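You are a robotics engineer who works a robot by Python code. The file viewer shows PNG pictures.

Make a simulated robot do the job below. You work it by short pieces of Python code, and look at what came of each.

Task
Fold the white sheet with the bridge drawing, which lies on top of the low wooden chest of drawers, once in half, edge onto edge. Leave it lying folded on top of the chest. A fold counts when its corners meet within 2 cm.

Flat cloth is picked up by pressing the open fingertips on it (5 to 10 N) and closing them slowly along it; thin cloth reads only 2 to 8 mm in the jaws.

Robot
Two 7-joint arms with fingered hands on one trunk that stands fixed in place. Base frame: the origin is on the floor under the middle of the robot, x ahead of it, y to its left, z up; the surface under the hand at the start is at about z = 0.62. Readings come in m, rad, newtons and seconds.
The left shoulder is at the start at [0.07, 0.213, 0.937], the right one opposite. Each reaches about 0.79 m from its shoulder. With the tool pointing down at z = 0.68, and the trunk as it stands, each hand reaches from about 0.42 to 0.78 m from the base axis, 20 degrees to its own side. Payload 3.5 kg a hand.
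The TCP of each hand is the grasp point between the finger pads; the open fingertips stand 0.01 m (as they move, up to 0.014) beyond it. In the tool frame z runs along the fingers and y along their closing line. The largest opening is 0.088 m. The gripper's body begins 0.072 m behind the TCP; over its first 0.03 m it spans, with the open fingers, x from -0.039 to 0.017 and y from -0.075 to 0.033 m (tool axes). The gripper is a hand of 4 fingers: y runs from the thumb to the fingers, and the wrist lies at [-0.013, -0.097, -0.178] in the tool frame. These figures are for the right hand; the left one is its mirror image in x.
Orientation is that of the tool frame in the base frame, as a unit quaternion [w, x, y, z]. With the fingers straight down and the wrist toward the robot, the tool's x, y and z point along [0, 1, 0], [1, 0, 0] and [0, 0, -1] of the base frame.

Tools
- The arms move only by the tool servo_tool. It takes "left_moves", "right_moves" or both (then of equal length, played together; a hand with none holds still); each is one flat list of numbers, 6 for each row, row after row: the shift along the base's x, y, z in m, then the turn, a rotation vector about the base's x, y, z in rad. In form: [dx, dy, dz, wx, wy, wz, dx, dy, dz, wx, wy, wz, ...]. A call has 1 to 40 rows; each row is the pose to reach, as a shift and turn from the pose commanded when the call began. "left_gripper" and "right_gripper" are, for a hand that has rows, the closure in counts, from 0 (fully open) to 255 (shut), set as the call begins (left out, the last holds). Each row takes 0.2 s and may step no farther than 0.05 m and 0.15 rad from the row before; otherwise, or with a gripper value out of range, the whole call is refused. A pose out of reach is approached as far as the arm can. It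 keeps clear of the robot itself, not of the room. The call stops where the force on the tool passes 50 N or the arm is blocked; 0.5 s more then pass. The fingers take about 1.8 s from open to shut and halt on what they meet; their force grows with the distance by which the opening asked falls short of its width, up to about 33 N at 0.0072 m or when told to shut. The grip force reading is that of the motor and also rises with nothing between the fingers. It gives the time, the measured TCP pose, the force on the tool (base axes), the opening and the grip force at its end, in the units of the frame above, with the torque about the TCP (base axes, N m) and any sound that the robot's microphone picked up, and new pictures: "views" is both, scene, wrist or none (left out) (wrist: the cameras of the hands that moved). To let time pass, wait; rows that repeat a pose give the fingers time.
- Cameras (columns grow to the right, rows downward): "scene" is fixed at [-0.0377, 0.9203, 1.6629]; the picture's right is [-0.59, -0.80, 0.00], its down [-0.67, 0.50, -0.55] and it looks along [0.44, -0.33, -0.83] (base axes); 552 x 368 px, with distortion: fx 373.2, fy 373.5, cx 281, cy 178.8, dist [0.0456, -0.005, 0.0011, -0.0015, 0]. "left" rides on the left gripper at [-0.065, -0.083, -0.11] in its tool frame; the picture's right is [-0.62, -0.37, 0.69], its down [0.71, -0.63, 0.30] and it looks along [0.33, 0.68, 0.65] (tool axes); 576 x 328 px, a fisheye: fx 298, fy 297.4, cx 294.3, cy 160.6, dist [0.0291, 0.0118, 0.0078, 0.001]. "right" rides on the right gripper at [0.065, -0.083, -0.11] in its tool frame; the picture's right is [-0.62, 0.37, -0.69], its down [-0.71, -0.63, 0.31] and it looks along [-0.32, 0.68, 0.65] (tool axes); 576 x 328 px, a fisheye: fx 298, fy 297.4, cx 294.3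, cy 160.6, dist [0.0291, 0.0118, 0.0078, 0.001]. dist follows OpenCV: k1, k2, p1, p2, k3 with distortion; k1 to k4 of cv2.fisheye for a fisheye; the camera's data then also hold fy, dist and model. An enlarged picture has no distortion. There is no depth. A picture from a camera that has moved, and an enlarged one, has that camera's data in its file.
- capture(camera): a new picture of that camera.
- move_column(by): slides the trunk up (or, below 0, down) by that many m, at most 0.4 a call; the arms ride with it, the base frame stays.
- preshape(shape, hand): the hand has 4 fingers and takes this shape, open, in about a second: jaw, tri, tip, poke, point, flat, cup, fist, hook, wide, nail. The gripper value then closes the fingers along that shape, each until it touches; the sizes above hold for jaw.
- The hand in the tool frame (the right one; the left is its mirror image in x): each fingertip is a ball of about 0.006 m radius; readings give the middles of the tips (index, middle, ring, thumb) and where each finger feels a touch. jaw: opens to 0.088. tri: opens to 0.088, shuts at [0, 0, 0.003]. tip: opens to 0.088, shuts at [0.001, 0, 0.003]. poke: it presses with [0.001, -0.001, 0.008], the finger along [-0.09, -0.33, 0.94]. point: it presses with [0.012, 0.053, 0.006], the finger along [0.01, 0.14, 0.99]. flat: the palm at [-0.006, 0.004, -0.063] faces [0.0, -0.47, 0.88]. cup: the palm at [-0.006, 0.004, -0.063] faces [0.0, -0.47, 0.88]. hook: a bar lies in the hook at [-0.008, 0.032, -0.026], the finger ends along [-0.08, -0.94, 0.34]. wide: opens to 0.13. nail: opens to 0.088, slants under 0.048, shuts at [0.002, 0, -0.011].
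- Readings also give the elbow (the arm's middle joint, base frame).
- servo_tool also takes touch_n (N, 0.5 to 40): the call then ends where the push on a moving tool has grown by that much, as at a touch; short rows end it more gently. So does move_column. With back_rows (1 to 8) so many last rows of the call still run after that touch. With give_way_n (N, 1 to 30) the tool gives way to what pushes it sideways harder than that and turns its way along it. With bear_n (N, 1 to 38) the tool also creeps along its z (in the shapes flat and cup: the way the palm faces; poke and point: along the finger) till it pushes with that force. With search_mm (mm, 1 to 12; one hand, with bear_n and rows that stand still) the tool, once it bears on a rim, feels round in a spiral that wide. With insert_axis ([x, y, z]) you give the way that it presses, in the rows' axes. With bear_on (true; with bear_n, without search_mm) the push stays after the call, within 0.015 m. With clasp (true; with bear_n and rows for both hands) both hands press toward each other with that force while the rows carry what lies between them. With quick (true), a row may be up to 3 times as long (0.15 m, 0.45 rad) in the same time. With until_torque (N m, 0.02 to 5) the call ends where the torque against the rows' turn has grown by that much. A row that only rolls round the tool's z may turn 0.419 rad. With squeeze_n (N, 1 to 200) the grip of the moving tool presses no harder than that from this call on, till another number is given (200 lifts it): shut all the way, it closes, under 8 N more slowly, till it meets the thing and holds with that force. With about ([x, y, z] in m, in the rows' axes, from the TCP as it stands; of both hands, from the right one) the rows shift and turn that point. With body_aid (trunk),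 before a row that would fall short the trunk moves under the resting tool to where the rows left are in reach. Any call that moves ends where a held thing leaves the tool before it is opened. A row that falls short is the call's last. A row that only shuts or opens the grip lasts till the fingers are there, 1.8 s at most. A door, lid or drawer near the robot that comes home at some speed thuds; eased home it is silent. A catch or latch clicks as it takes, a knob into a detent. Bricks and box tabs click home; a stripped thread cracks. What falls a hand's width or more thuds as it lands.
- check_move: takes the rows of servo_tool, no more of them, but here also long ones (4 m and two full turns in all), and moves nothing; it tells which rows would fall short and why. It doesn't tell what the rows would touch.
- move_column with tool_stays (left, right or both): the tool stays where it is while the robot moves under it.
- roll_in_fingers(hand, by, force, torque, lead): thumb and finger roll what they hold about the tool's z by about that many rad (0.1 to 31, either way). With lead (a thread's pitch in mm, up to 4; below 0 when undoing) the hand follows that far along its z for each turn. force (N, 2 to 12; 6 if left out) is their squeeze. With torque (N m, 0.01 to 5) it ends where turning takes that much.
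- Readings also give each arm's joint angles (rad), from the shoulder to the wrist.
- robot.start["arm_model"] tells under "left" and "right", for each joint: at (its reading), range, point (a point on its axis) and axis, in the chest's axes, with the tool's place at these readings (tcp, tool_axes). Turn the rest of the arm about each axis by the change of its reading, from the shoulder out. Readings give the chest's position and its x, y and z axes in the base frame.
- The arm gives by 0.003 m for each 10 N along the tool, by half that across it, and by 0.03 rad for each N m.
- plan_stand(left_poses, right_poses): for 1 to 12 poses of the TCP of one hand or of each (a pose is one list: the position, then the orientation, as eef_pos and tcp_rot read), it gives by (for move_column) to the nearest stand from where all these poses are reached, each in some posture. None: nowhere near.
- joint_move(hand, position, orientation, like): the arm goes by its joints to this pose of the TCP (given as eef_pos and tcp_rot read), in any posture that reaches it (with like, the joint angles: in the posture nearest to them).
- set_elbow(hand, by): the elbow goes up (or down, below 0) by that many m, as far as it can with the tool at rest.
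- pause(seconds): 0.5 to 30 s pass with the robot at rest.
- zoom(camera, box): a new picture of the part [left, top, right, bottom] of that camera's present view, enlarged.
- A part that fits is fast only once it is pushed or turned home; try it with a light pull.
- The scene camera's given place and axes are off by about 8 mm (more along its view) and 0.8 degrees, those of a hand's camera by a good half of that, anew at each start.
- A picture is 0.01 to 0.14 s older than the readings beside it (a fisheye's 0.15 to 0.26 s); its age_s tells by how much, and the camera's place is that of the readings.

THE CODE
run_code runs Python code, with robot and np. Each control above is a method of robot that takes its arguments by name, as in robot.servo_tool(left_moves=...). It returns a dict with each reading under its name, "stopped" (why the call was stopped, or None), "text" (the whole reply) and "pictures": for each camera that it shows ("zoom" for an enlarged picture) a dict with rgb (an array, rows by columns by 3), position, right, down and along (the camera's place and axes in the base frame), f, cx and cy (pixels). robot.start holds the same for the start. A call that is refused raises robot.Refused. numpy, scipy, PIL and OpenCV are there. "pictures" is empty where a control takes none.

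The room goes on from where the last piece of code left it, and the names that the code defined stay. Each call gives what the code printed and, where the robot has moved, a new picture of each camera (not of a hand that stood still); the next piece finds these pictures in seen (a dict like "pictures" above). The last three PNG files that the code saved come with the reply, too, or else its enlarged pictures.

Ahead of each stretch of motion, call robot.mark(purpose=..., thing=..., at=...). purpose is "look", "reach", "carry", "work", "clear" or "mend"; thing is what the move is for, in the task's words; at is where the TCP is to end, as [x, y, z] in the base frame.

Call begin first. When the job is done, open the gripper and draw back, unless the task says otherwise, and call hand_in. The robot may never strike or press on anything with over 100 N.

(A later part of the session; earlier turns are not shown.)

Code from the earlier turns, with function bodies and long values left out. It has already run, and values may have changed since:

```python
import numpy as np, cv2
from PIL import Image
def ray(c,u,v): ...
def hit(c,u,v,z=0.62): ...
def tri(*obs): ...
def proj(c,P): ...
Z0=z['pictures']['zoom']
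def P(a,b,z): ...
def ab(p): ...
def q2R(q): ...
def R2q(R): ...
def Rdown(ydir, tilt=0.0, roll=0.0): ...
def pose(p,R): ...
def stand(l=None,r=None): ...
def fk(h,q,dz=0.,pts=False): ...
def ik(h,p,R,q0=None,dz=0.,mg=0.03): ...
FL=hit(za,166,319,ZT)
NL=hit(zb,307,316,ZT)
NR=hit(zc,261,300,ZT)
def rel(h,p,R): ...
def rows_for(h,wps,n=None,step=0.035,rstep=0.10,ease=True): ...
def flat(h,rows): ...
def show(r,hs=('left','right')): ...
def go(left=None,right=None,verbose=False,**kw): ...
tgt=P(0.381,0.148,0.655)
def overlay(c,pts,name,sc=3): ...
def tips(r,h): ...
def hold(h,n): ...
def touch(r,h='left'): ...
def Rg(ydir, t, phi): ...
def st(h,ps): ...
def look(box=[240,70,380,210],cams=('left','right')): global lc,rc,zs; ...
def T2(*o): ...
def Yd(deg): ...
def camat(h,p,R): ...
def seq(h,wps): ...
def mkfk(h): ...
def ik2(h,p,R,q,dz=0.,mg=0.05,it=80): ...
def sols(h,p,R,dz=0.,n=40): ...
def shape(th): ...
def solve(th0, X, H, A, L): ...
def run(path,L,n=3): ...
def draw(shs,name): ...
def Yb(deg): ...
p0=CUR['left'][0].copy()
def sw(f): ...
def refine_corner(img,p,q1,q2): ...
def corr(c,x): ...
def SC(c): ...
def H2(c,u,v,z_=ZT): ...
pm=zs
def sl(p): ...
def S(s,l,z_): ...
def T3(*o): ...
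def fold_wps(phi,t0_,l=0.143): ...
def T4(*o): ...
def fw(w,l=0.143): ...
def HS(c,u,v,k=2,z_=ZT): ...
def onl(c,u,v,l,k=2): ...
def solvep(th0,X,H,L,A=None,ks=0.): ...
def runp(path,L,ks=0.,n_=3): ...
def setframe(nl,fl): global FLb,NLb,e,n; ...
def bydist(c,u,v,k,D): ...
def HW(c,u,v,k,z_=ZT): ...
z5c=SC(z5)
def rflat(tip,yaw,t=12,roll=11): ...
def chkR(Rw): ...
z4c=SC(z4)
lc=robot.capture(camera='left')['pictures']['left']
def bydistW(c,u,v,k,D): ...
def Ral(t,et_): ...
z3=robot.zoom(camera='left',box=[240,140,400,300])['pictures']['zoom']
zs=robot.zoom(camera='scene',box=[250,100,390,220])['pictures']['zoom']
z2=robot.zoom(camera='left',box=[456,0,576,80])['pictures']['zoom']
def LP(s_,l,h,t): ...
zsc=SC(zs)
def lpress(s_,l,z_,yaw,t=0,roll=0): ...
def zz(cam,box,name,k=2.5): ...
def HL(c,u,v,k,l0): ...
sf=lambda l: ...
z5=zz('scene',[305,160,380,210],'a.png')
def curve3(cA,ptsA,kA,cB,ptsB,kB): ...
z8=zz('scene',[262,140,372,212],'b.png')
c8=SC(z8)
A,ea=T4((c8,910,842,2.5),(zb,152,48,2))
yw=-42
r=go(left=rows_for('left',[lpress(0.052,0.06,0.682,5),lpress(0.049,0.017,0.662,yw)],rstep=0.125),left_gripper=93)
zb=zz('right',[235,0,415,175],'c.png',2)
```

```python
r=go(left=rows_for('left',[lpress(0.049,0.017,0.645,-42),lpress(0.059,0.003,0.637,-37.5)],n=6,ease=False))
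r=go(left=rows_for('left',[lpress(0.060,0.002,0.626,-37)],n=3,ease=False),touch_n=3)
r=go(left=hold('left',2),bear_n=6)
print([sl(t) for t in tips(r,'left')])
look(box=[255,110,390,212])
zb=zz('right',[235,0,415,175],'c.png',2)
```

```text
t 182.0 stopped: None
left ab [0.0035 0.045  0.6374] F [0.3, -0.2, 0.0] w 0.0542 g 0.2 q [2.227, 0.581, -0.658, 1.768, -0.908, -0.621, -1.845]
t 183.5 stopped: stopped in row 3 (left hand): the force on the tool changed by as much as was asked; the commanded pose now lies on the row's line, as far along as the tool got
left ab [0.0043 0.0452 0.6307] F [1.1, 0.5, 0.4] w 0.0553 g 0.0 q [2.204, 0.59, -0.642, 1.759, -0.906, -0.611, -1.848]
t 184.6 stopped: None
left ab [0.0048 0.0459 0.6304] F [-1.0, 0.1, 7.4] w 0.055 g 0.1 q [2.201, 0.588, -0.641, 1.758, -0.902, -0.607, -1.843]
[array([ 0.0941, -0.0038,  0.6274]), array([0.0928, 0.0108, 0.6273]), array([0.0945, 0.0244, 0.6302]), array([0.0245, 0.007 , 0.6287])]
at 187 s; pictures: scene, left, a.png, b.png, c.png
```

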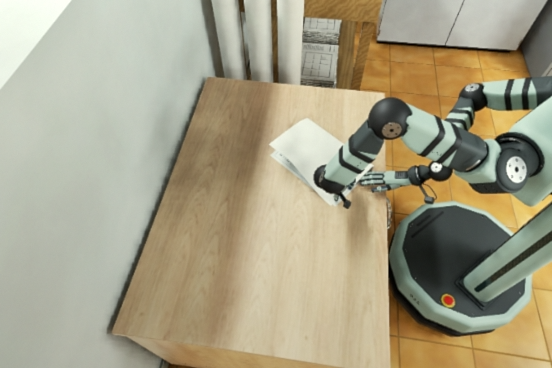

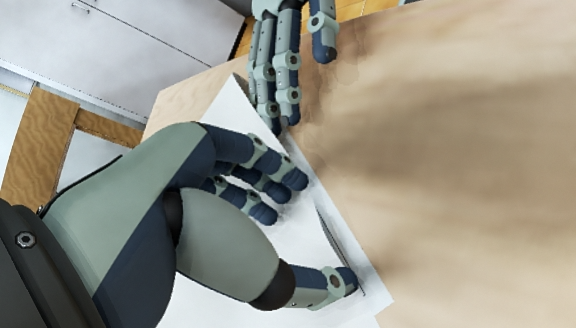

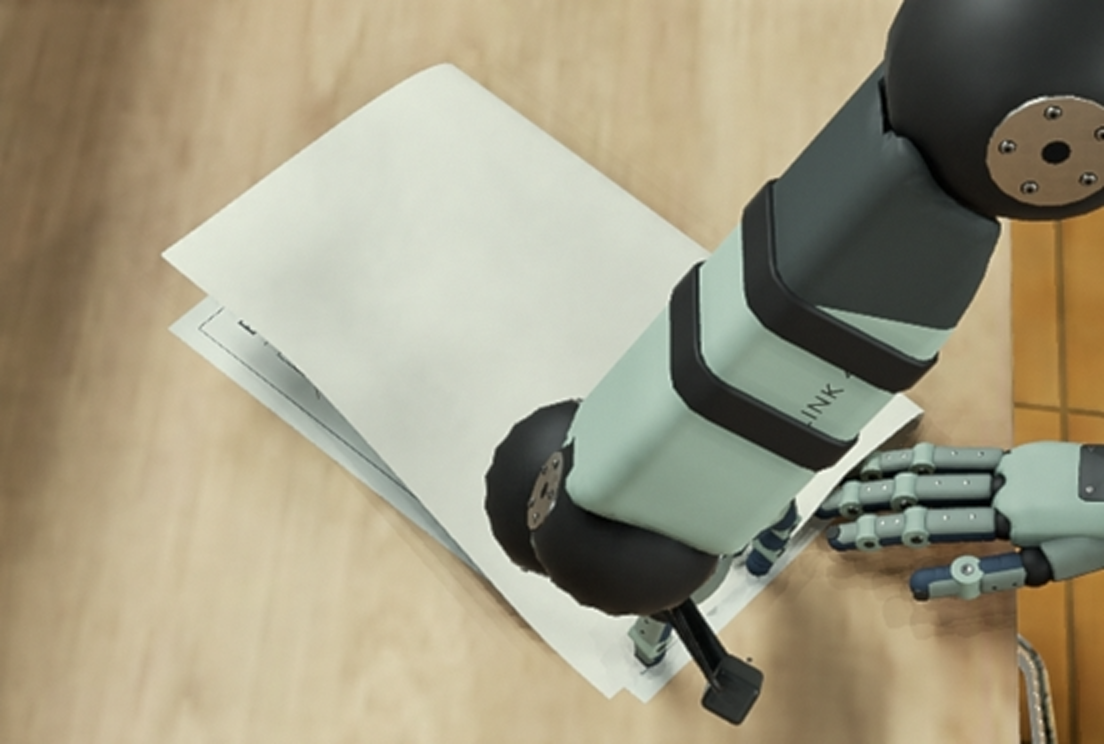

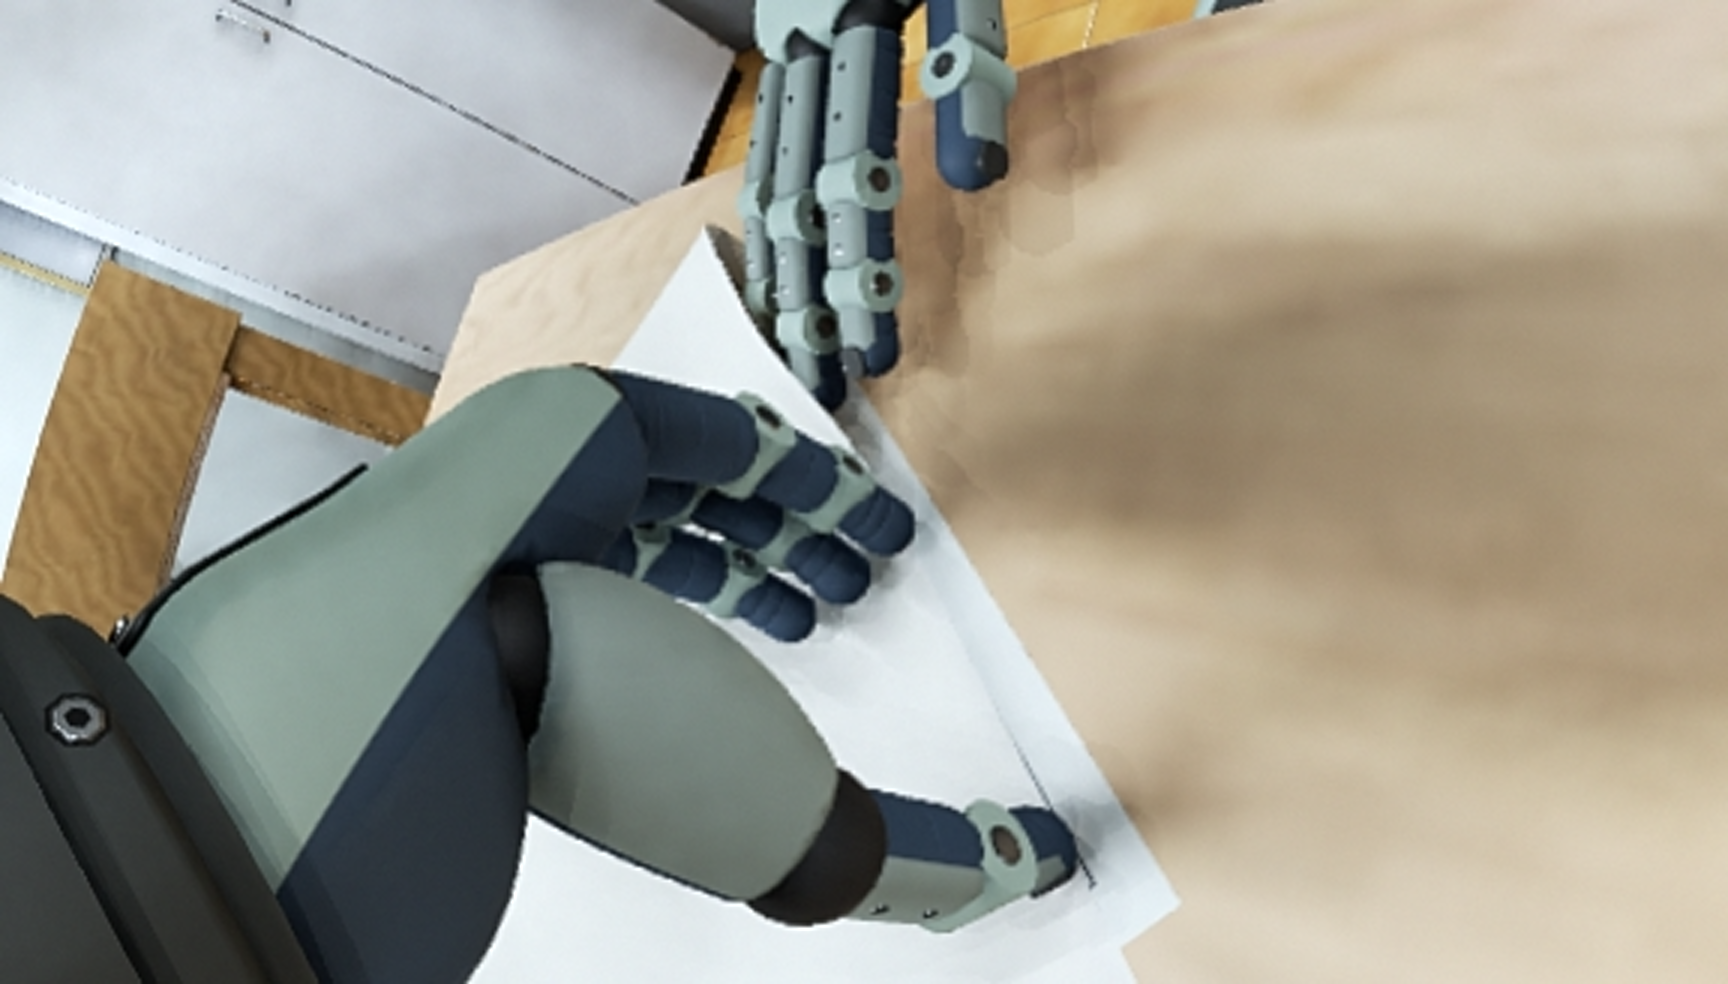

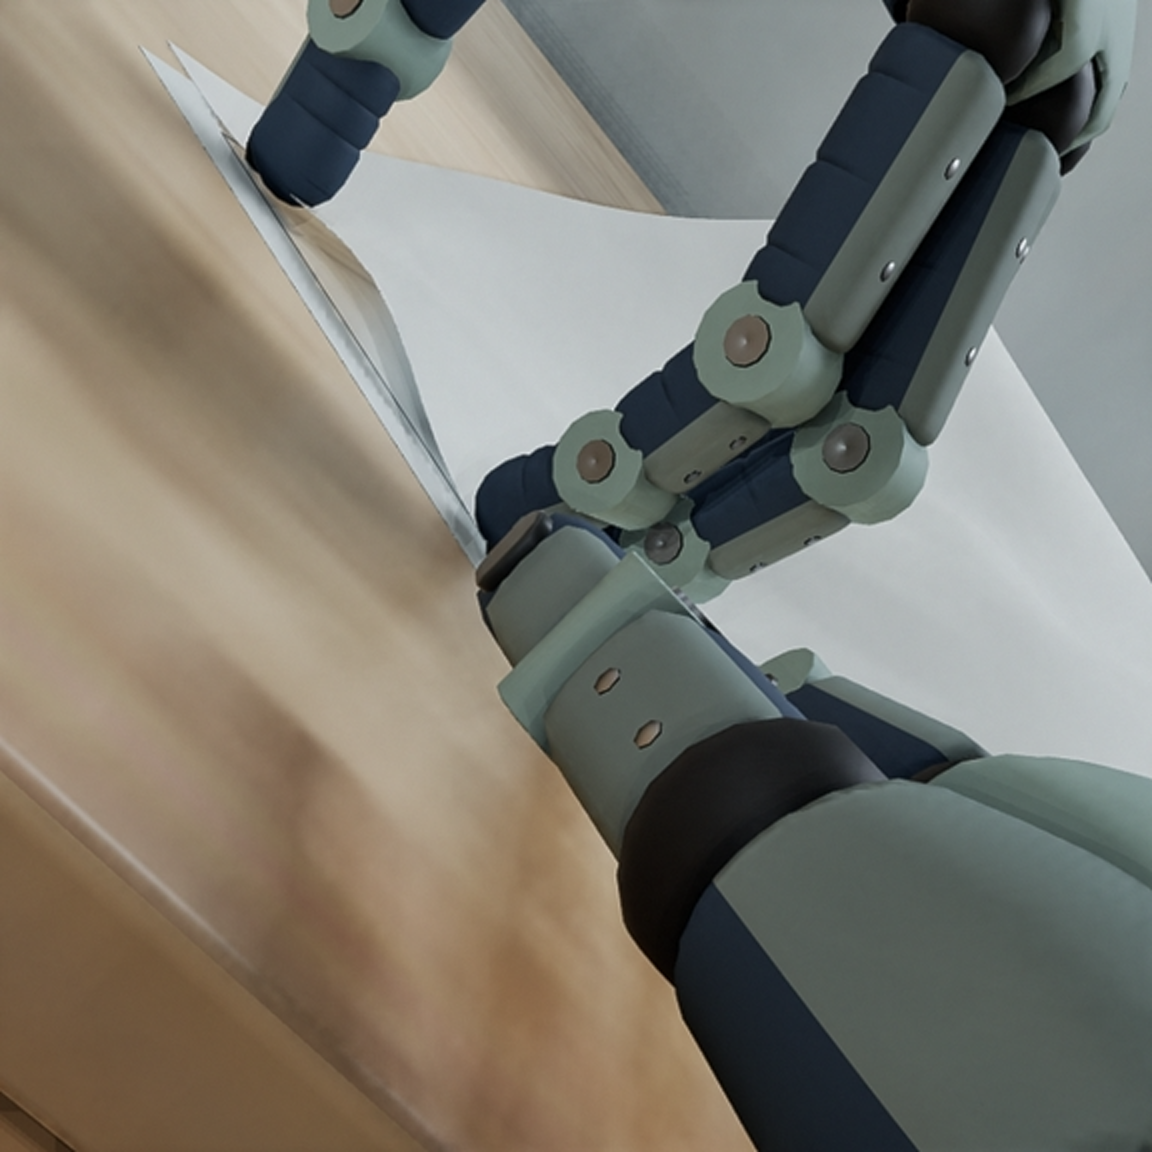

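```python
r=go(left=rows_for('left',[lpress(0.060,0.002,0.675,-37)],n=8))
look(box=[255,110,390,212])
zb=zz('right',[235,0,415,175],'c.png',2)
```

```text
t 190.1 stopped: None
left ab [0.002  0.0438 0.6728] F [0.0, -0.2, -0.5] w 0.0552 g 0.0 q [2.34, 0.532, -0.726, 1.827, -0.925, -0.668, -1.81]
at 190 s; pictures: scene, left, a.png, b.png, c.png
```

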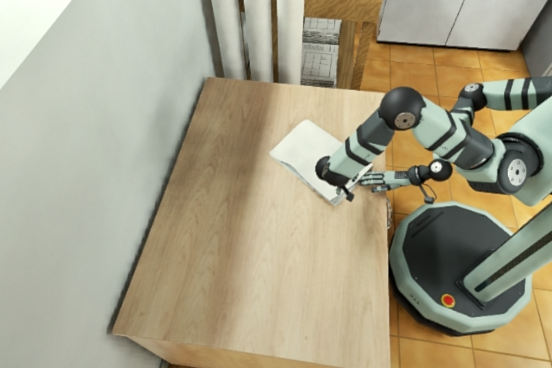

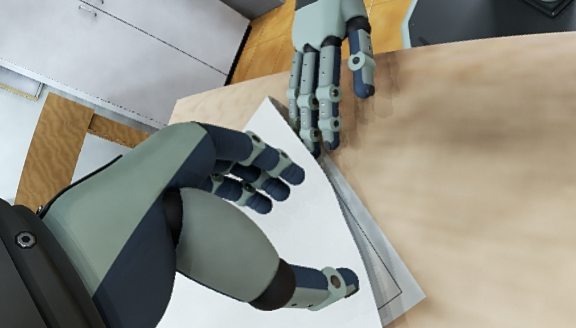

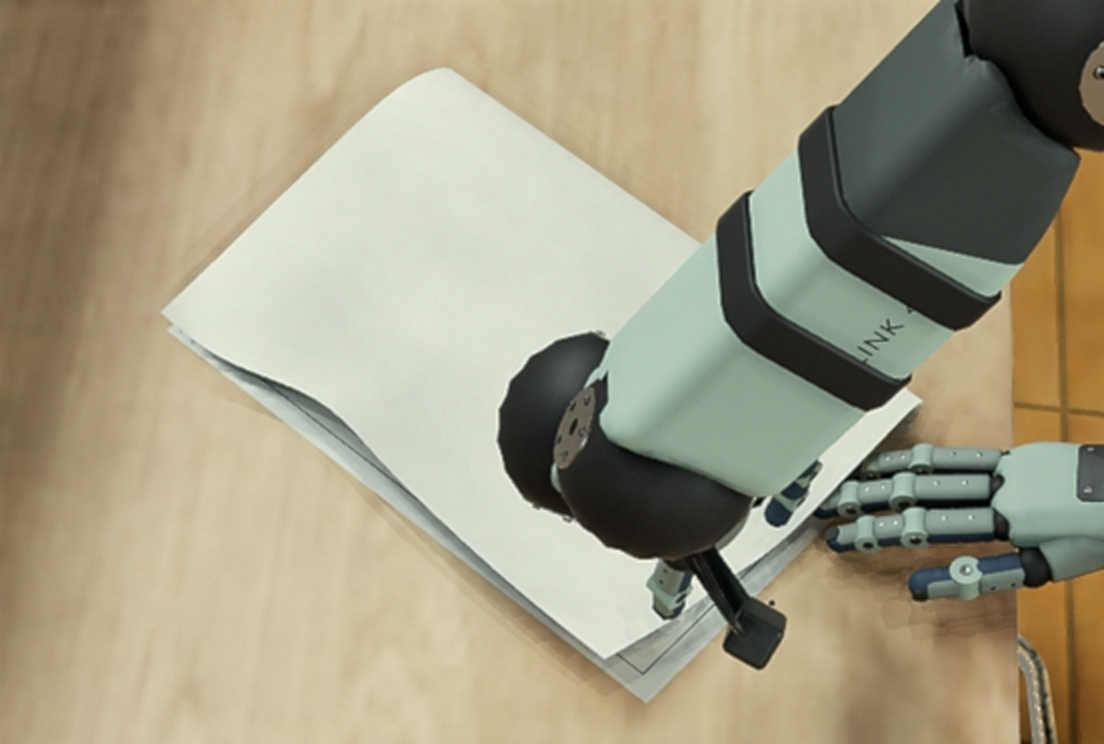

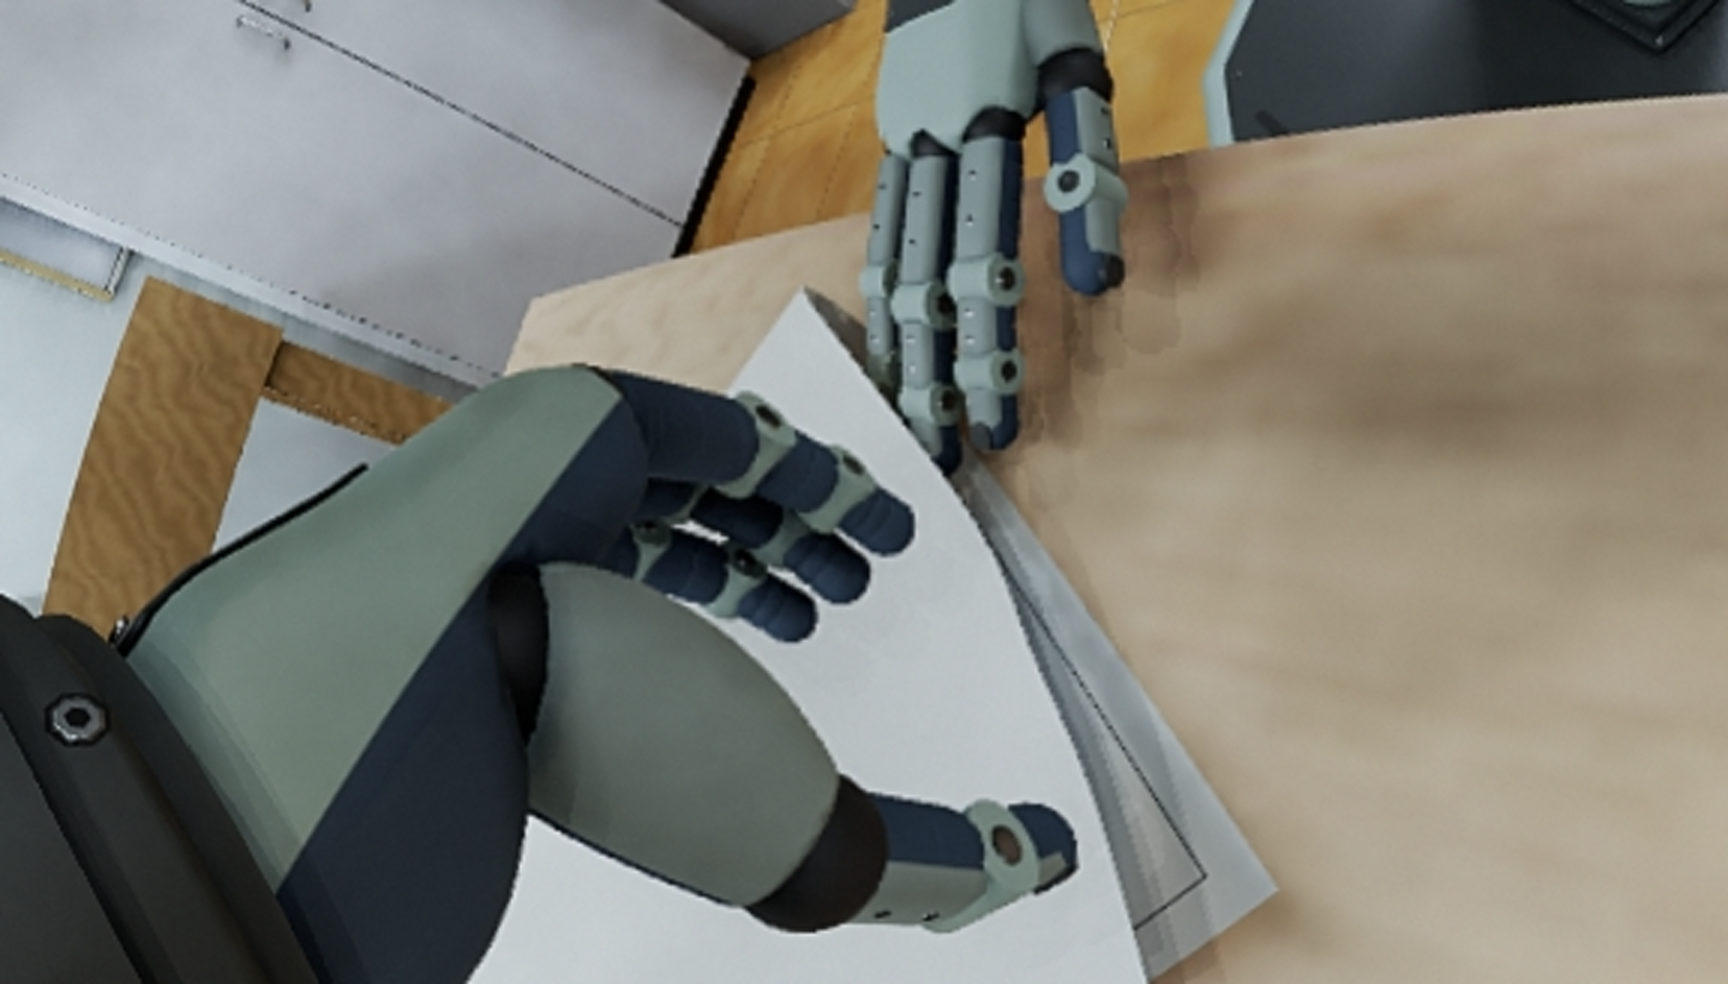

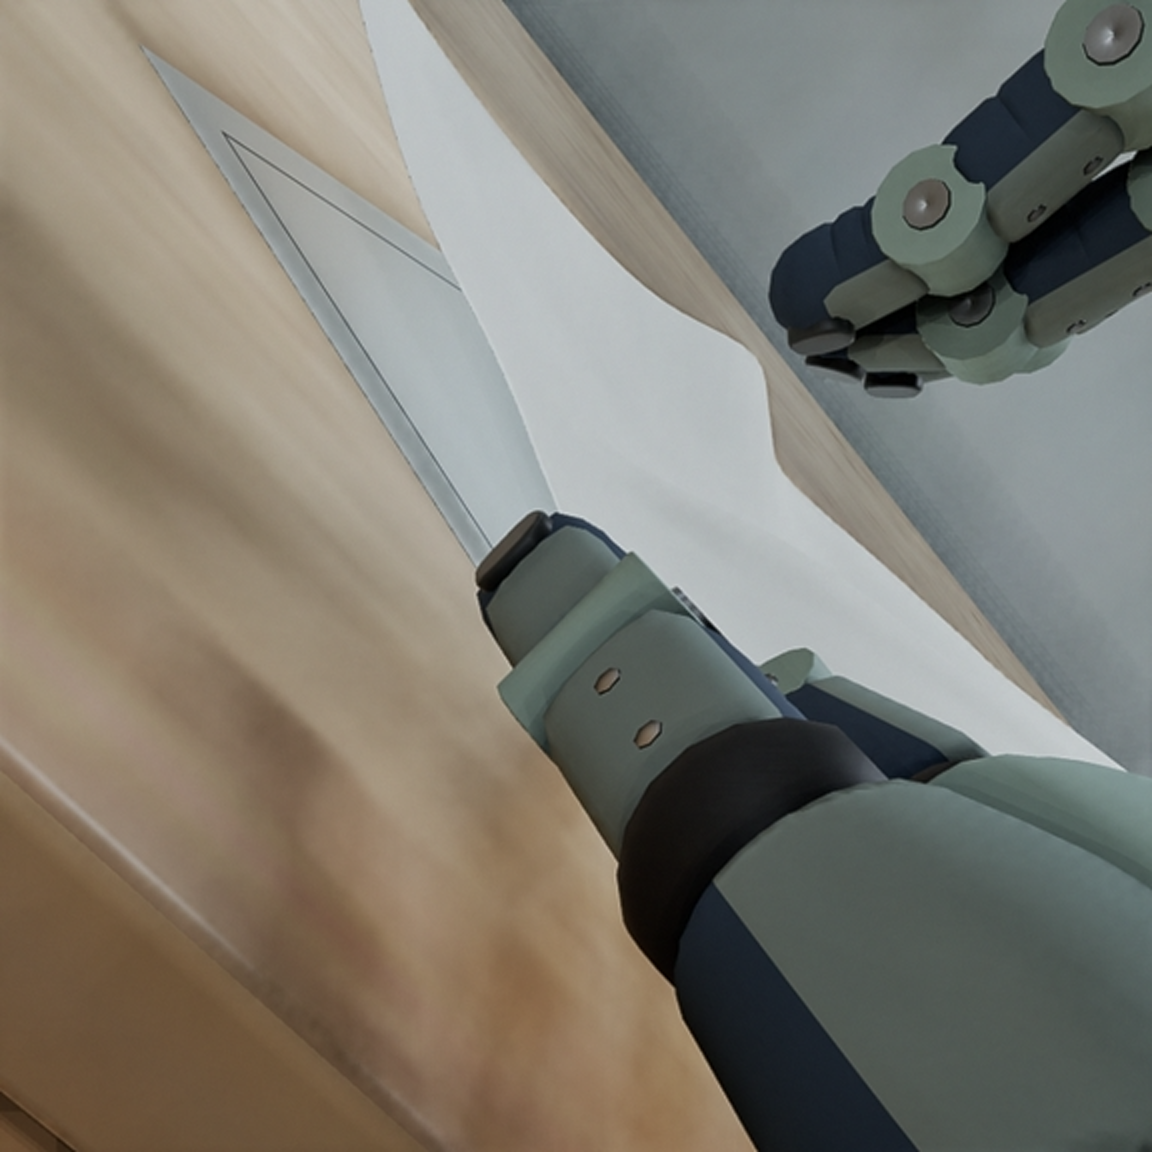

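```python
def enh(z,name,k=2.5,lo=None,hi=None):
    g=cv2.GaussianBlur(z['rgb'].astype(np.float32).mean(2),(0,0),1.2)
    m=(np.abs(z['rgb'][...,0].astype(int)-z['rgb'][...,2].astype(int))<22)&(g>150)
    lo_,hi_=np.percentile(g[m],[3,99.5])
    im=np.clip((g-(lo or lo_))/((hi or hi_)-(lo or lo_)),0,1)*255
    Image.fromarray(cv2.resize(im.astype(np.uint8),None,fx=k,fy=k,interpolation=cv2.INTER_CUBIC)).save(name)
enh(zb,'a.png',2)
enh(z5,'b.png',2.5)
z8=zz('scene',[262,140,372,212],'c.png')
```

```text
at 190 s; pictures: a.png, b.png, c.png
```

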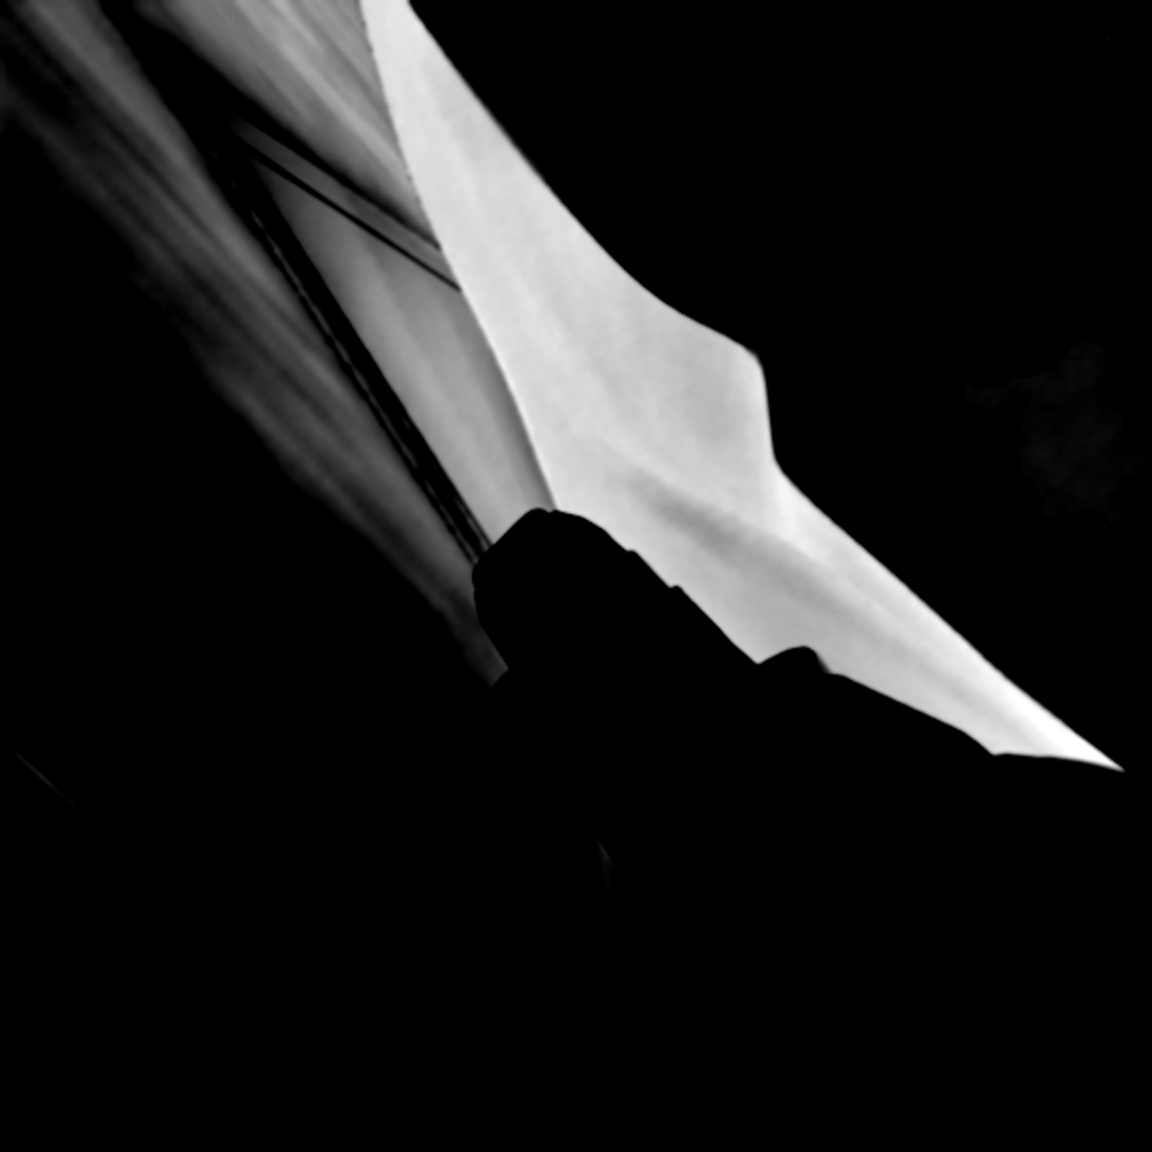

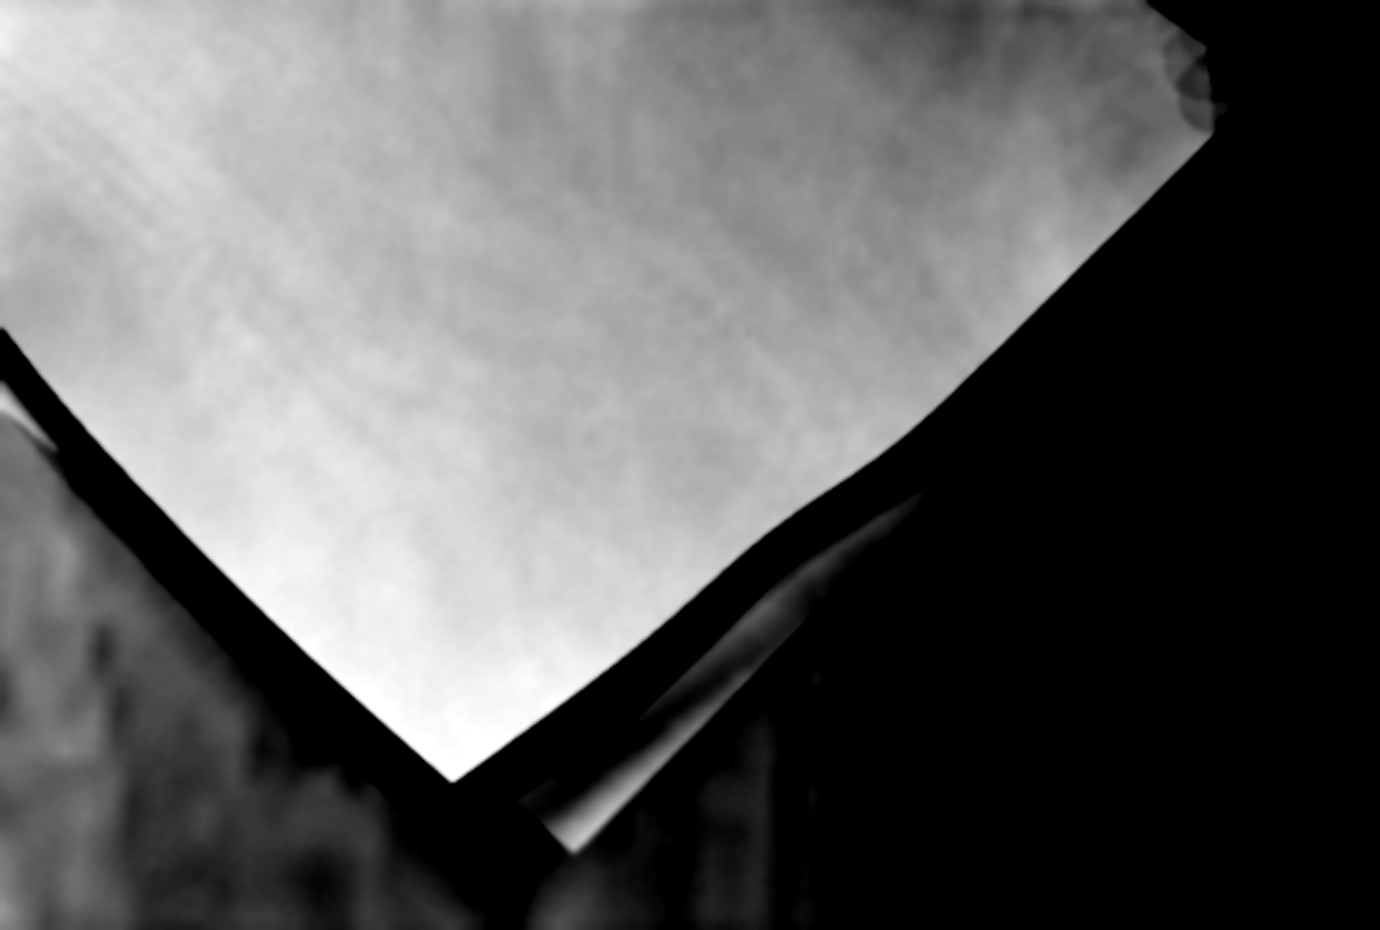

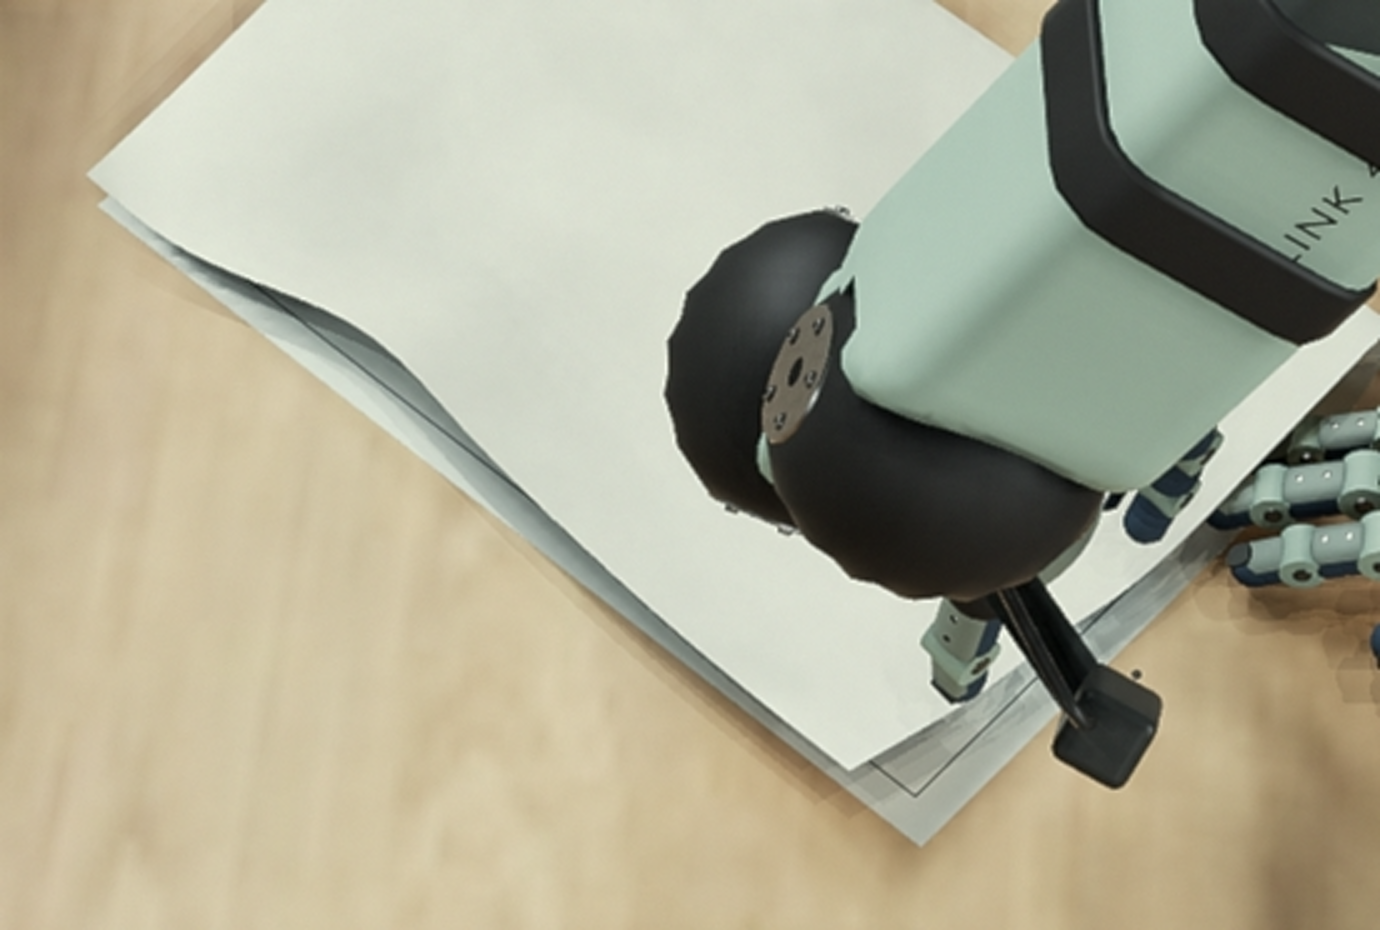

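```python
c8=SC(z8)
eS=[(849,770),(770,705),(680,634),(600,563),(520,487),(460,425),(410,368),(365,330),(310,303),(240,278),(175,250),(125,208),(87,175)]
eR=[(408,0),(470,85),(540,175),(600,243),(660,298),(710,327),(755,353),(765,385),(770,430),(778,465)]
E=curve3(zb,eR,2,c8,eS,2.5)
print('near edge')
nL=[(1150,983),(1125,900),(1095,800),(1065,720),(1030,640),(1000,560),(975,515),(940,470),(900,415),(850,350),(805,290)]
nR=[(360,0),(378,70),(400,150),(430,230),(462,292),(495,360),(525,430),(553,505)]
E2=curve3(zb,nR,2,lc,nL,3)
print(T4((c8,921,846,2.5),(lc,1279,890,3)),T4((zb,143,46,2),(lc,1279,890,3)),T4((zb,143,46,2),(c8,921,846,2.5)))
print(T4((SC(zs),921,401,2),(lc,805,289,3)))
```

```text
(408, 0) [-0.0021  0.0394  0.6452] [0.0, 0.0]
(470, 85) [0.0008 0.0631 0.6424] [0.0, 0.0]
(540, 175) [0.0055 0.0922 0.6395] [0.0001, 0.0001]
(600, 243) [0.0103 0.1193 0.638 ] [0.0, 0.0]
(660, 298) [0.0155 0.1467 0.6381] [0.0001, 0.0001]
(710, 327) [0.0194 0.1678 0.6406] [0.0001, 0.0001]
(755, 353) [0.0193 0.1998 0.6422] [0.0, 0.0]
(765, 385) [0.0123 0.2427 0.636 ] [0.0, 0.0]
(770, 430) [0.0162 0.2626 0.6287] [0.0, 0.0]
(778, 465) [0.0203 0.2791 0.6234] [0.0, 0.0]
near edge
(360, 0) [0.0162 0.0043 0.6449] [0.0, 0.0]
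(378, 70) [0.0261 0.0028 0.642 ] [0.0, 0.0]
(400, 150) [0.037  0.0016 0.6387] [0.0, 0.0]
(430, 230) [ 0.049  -0.0002  0.6365] [0.0, 0.0]
(462, 292) [ 0.0591 -0.0018  0.6357] [0.0, 0.0]
(495, 360) [ 0.0698 -0.0036  0.6347] [0.0, 0.0]
(525, 430) [ 0.0802 -0.0055  0.6332] [0.0, 0.0]
(553, 505) [ 0.0906 -0.0071  0.6313] [0.0, 0.0]
(array([-0.003 , -0.0142,  0.6326]), [0.0017, 0.0017]) (array([ 0.0012, -0.0067,  0.6194]), [0.002, 0.002]) (array([ 0.0048, -0.0113,  0.6203]), [0.0021, 0.0021])
(array([ 0.1999, -0.0172,  0.646 ]), [0.0021, 0.0021])
at 190 s; pictures: none, as the robot has not moved
```

```python
import os,glob
print([(f,round(os.path.getmtime(f))%100000) for f in sorted(glob.glob('*.png'),key=os.path.getmtime)])
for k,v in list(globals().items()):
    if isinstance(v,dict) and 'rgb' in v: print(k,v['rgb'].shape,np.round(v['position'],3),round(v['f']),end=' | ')
print()
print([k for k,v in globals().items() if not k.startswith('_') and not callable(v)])
```

```text
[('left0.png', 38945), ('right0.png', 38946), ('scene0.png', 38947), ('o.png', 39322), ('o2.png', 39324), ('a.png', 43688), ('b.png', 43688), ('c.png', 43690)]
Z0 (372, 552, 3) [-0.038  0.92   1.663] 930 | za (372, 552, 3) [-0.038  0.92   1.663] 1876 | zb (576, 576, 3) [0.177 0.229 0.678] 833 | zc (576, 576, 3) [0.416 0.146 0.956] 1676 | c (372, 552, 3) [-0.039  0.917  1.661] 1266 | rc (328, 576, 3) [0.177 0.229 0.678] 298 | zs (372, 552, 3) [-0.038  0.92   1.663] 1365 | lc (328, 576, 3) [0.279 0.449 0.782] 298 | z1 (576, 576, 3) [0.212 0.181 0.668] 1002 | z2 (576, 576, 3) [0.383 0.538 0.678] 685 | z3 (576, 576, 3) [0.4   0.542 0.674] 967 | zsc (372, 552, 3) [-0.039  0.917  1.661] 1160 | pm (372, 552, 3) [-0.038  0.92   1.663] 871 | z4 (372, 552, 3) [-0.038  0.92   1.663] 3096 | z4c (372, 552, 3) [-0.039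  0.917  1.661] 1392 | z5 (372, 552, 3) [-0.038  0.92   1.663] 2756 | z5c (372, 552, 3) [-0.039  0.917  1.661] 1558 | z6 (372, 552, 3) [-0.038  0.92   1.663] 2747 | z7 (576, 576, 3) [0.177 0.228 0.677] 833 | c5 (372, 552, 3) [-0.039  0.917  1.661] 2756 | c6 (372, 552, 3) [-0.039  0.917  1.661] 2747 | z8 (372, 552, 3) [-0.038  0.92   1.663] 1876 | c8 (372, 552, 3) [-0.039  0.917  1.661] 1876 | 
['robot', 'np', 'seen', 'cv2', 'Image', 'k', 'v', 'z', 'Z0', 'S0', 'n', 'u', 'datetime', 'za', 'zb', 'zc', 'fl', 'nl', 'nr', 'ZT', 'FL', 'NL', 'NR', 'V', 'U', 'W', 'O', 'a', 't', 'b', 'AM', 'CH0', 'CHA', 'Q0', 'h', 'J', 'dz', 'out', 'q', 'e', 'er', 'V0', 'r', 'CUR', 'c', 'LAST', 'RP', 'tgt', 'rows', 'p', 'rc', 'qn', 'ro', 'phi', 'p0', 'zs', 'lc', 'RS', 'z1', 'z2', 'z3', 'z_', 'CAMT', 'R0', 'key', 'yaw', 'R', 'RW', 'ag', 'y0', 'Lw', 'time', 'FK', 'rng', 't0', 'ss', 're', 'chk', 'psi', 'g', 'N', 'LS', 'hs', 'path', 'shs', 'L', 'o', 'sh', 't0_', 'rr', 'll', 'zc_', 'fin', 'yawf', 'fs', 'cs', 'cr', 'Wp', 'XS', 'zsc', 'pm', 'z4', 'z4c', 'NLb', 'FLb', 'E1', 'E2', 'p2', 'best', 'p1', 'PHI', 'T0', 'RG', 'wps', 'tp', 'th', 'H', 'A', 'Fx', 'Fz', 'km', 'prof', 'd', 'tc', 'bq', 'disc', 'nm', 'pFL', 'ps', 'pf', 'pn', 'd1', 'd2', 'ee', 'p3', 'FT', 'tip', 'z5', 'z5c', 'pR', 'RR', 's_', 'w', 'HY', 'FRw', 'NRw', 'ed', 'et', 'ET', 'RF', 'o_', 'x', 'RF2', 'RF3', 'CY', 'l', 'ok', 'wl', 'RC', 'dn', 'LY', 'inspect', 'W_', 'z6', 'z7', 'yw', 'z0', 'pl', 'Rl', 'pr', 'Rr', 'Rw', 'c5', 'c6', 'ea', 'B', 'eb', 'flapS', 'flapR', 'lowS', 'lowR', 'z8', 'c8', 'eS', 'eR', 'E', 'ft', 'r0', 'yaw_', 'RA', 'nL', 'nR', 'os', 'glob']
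at 190 s; pictures: none, as the robot has not moved
```

```python
Image.fromarray(np.hstack([z2['rgb'],z3['rgb']])).resize((1728,864)).save('a.png')
Image.fromarray(np.vstack([np.hstack([zsc['rgb'],pm['rgb']]),np.hstack([z4c['rgb'],z5c['rgb']])])).resize((1656,1116)).save('b.png')
Image.fromarray(Z0['rgb']).resize((1104,744)).save('c.png')
print(FL,NL,NR,tgt,p0)
```

```text
[0.532  0.5592 0.618 ] [0.3252 0.3466 0.618 ] [0.6284 0.0549 0.618 ] [0.7019 0.188  0.655 ] [0.6316 0.2738 0.6298]
at 190 s; pictures: a.png, b.png, c.png
```

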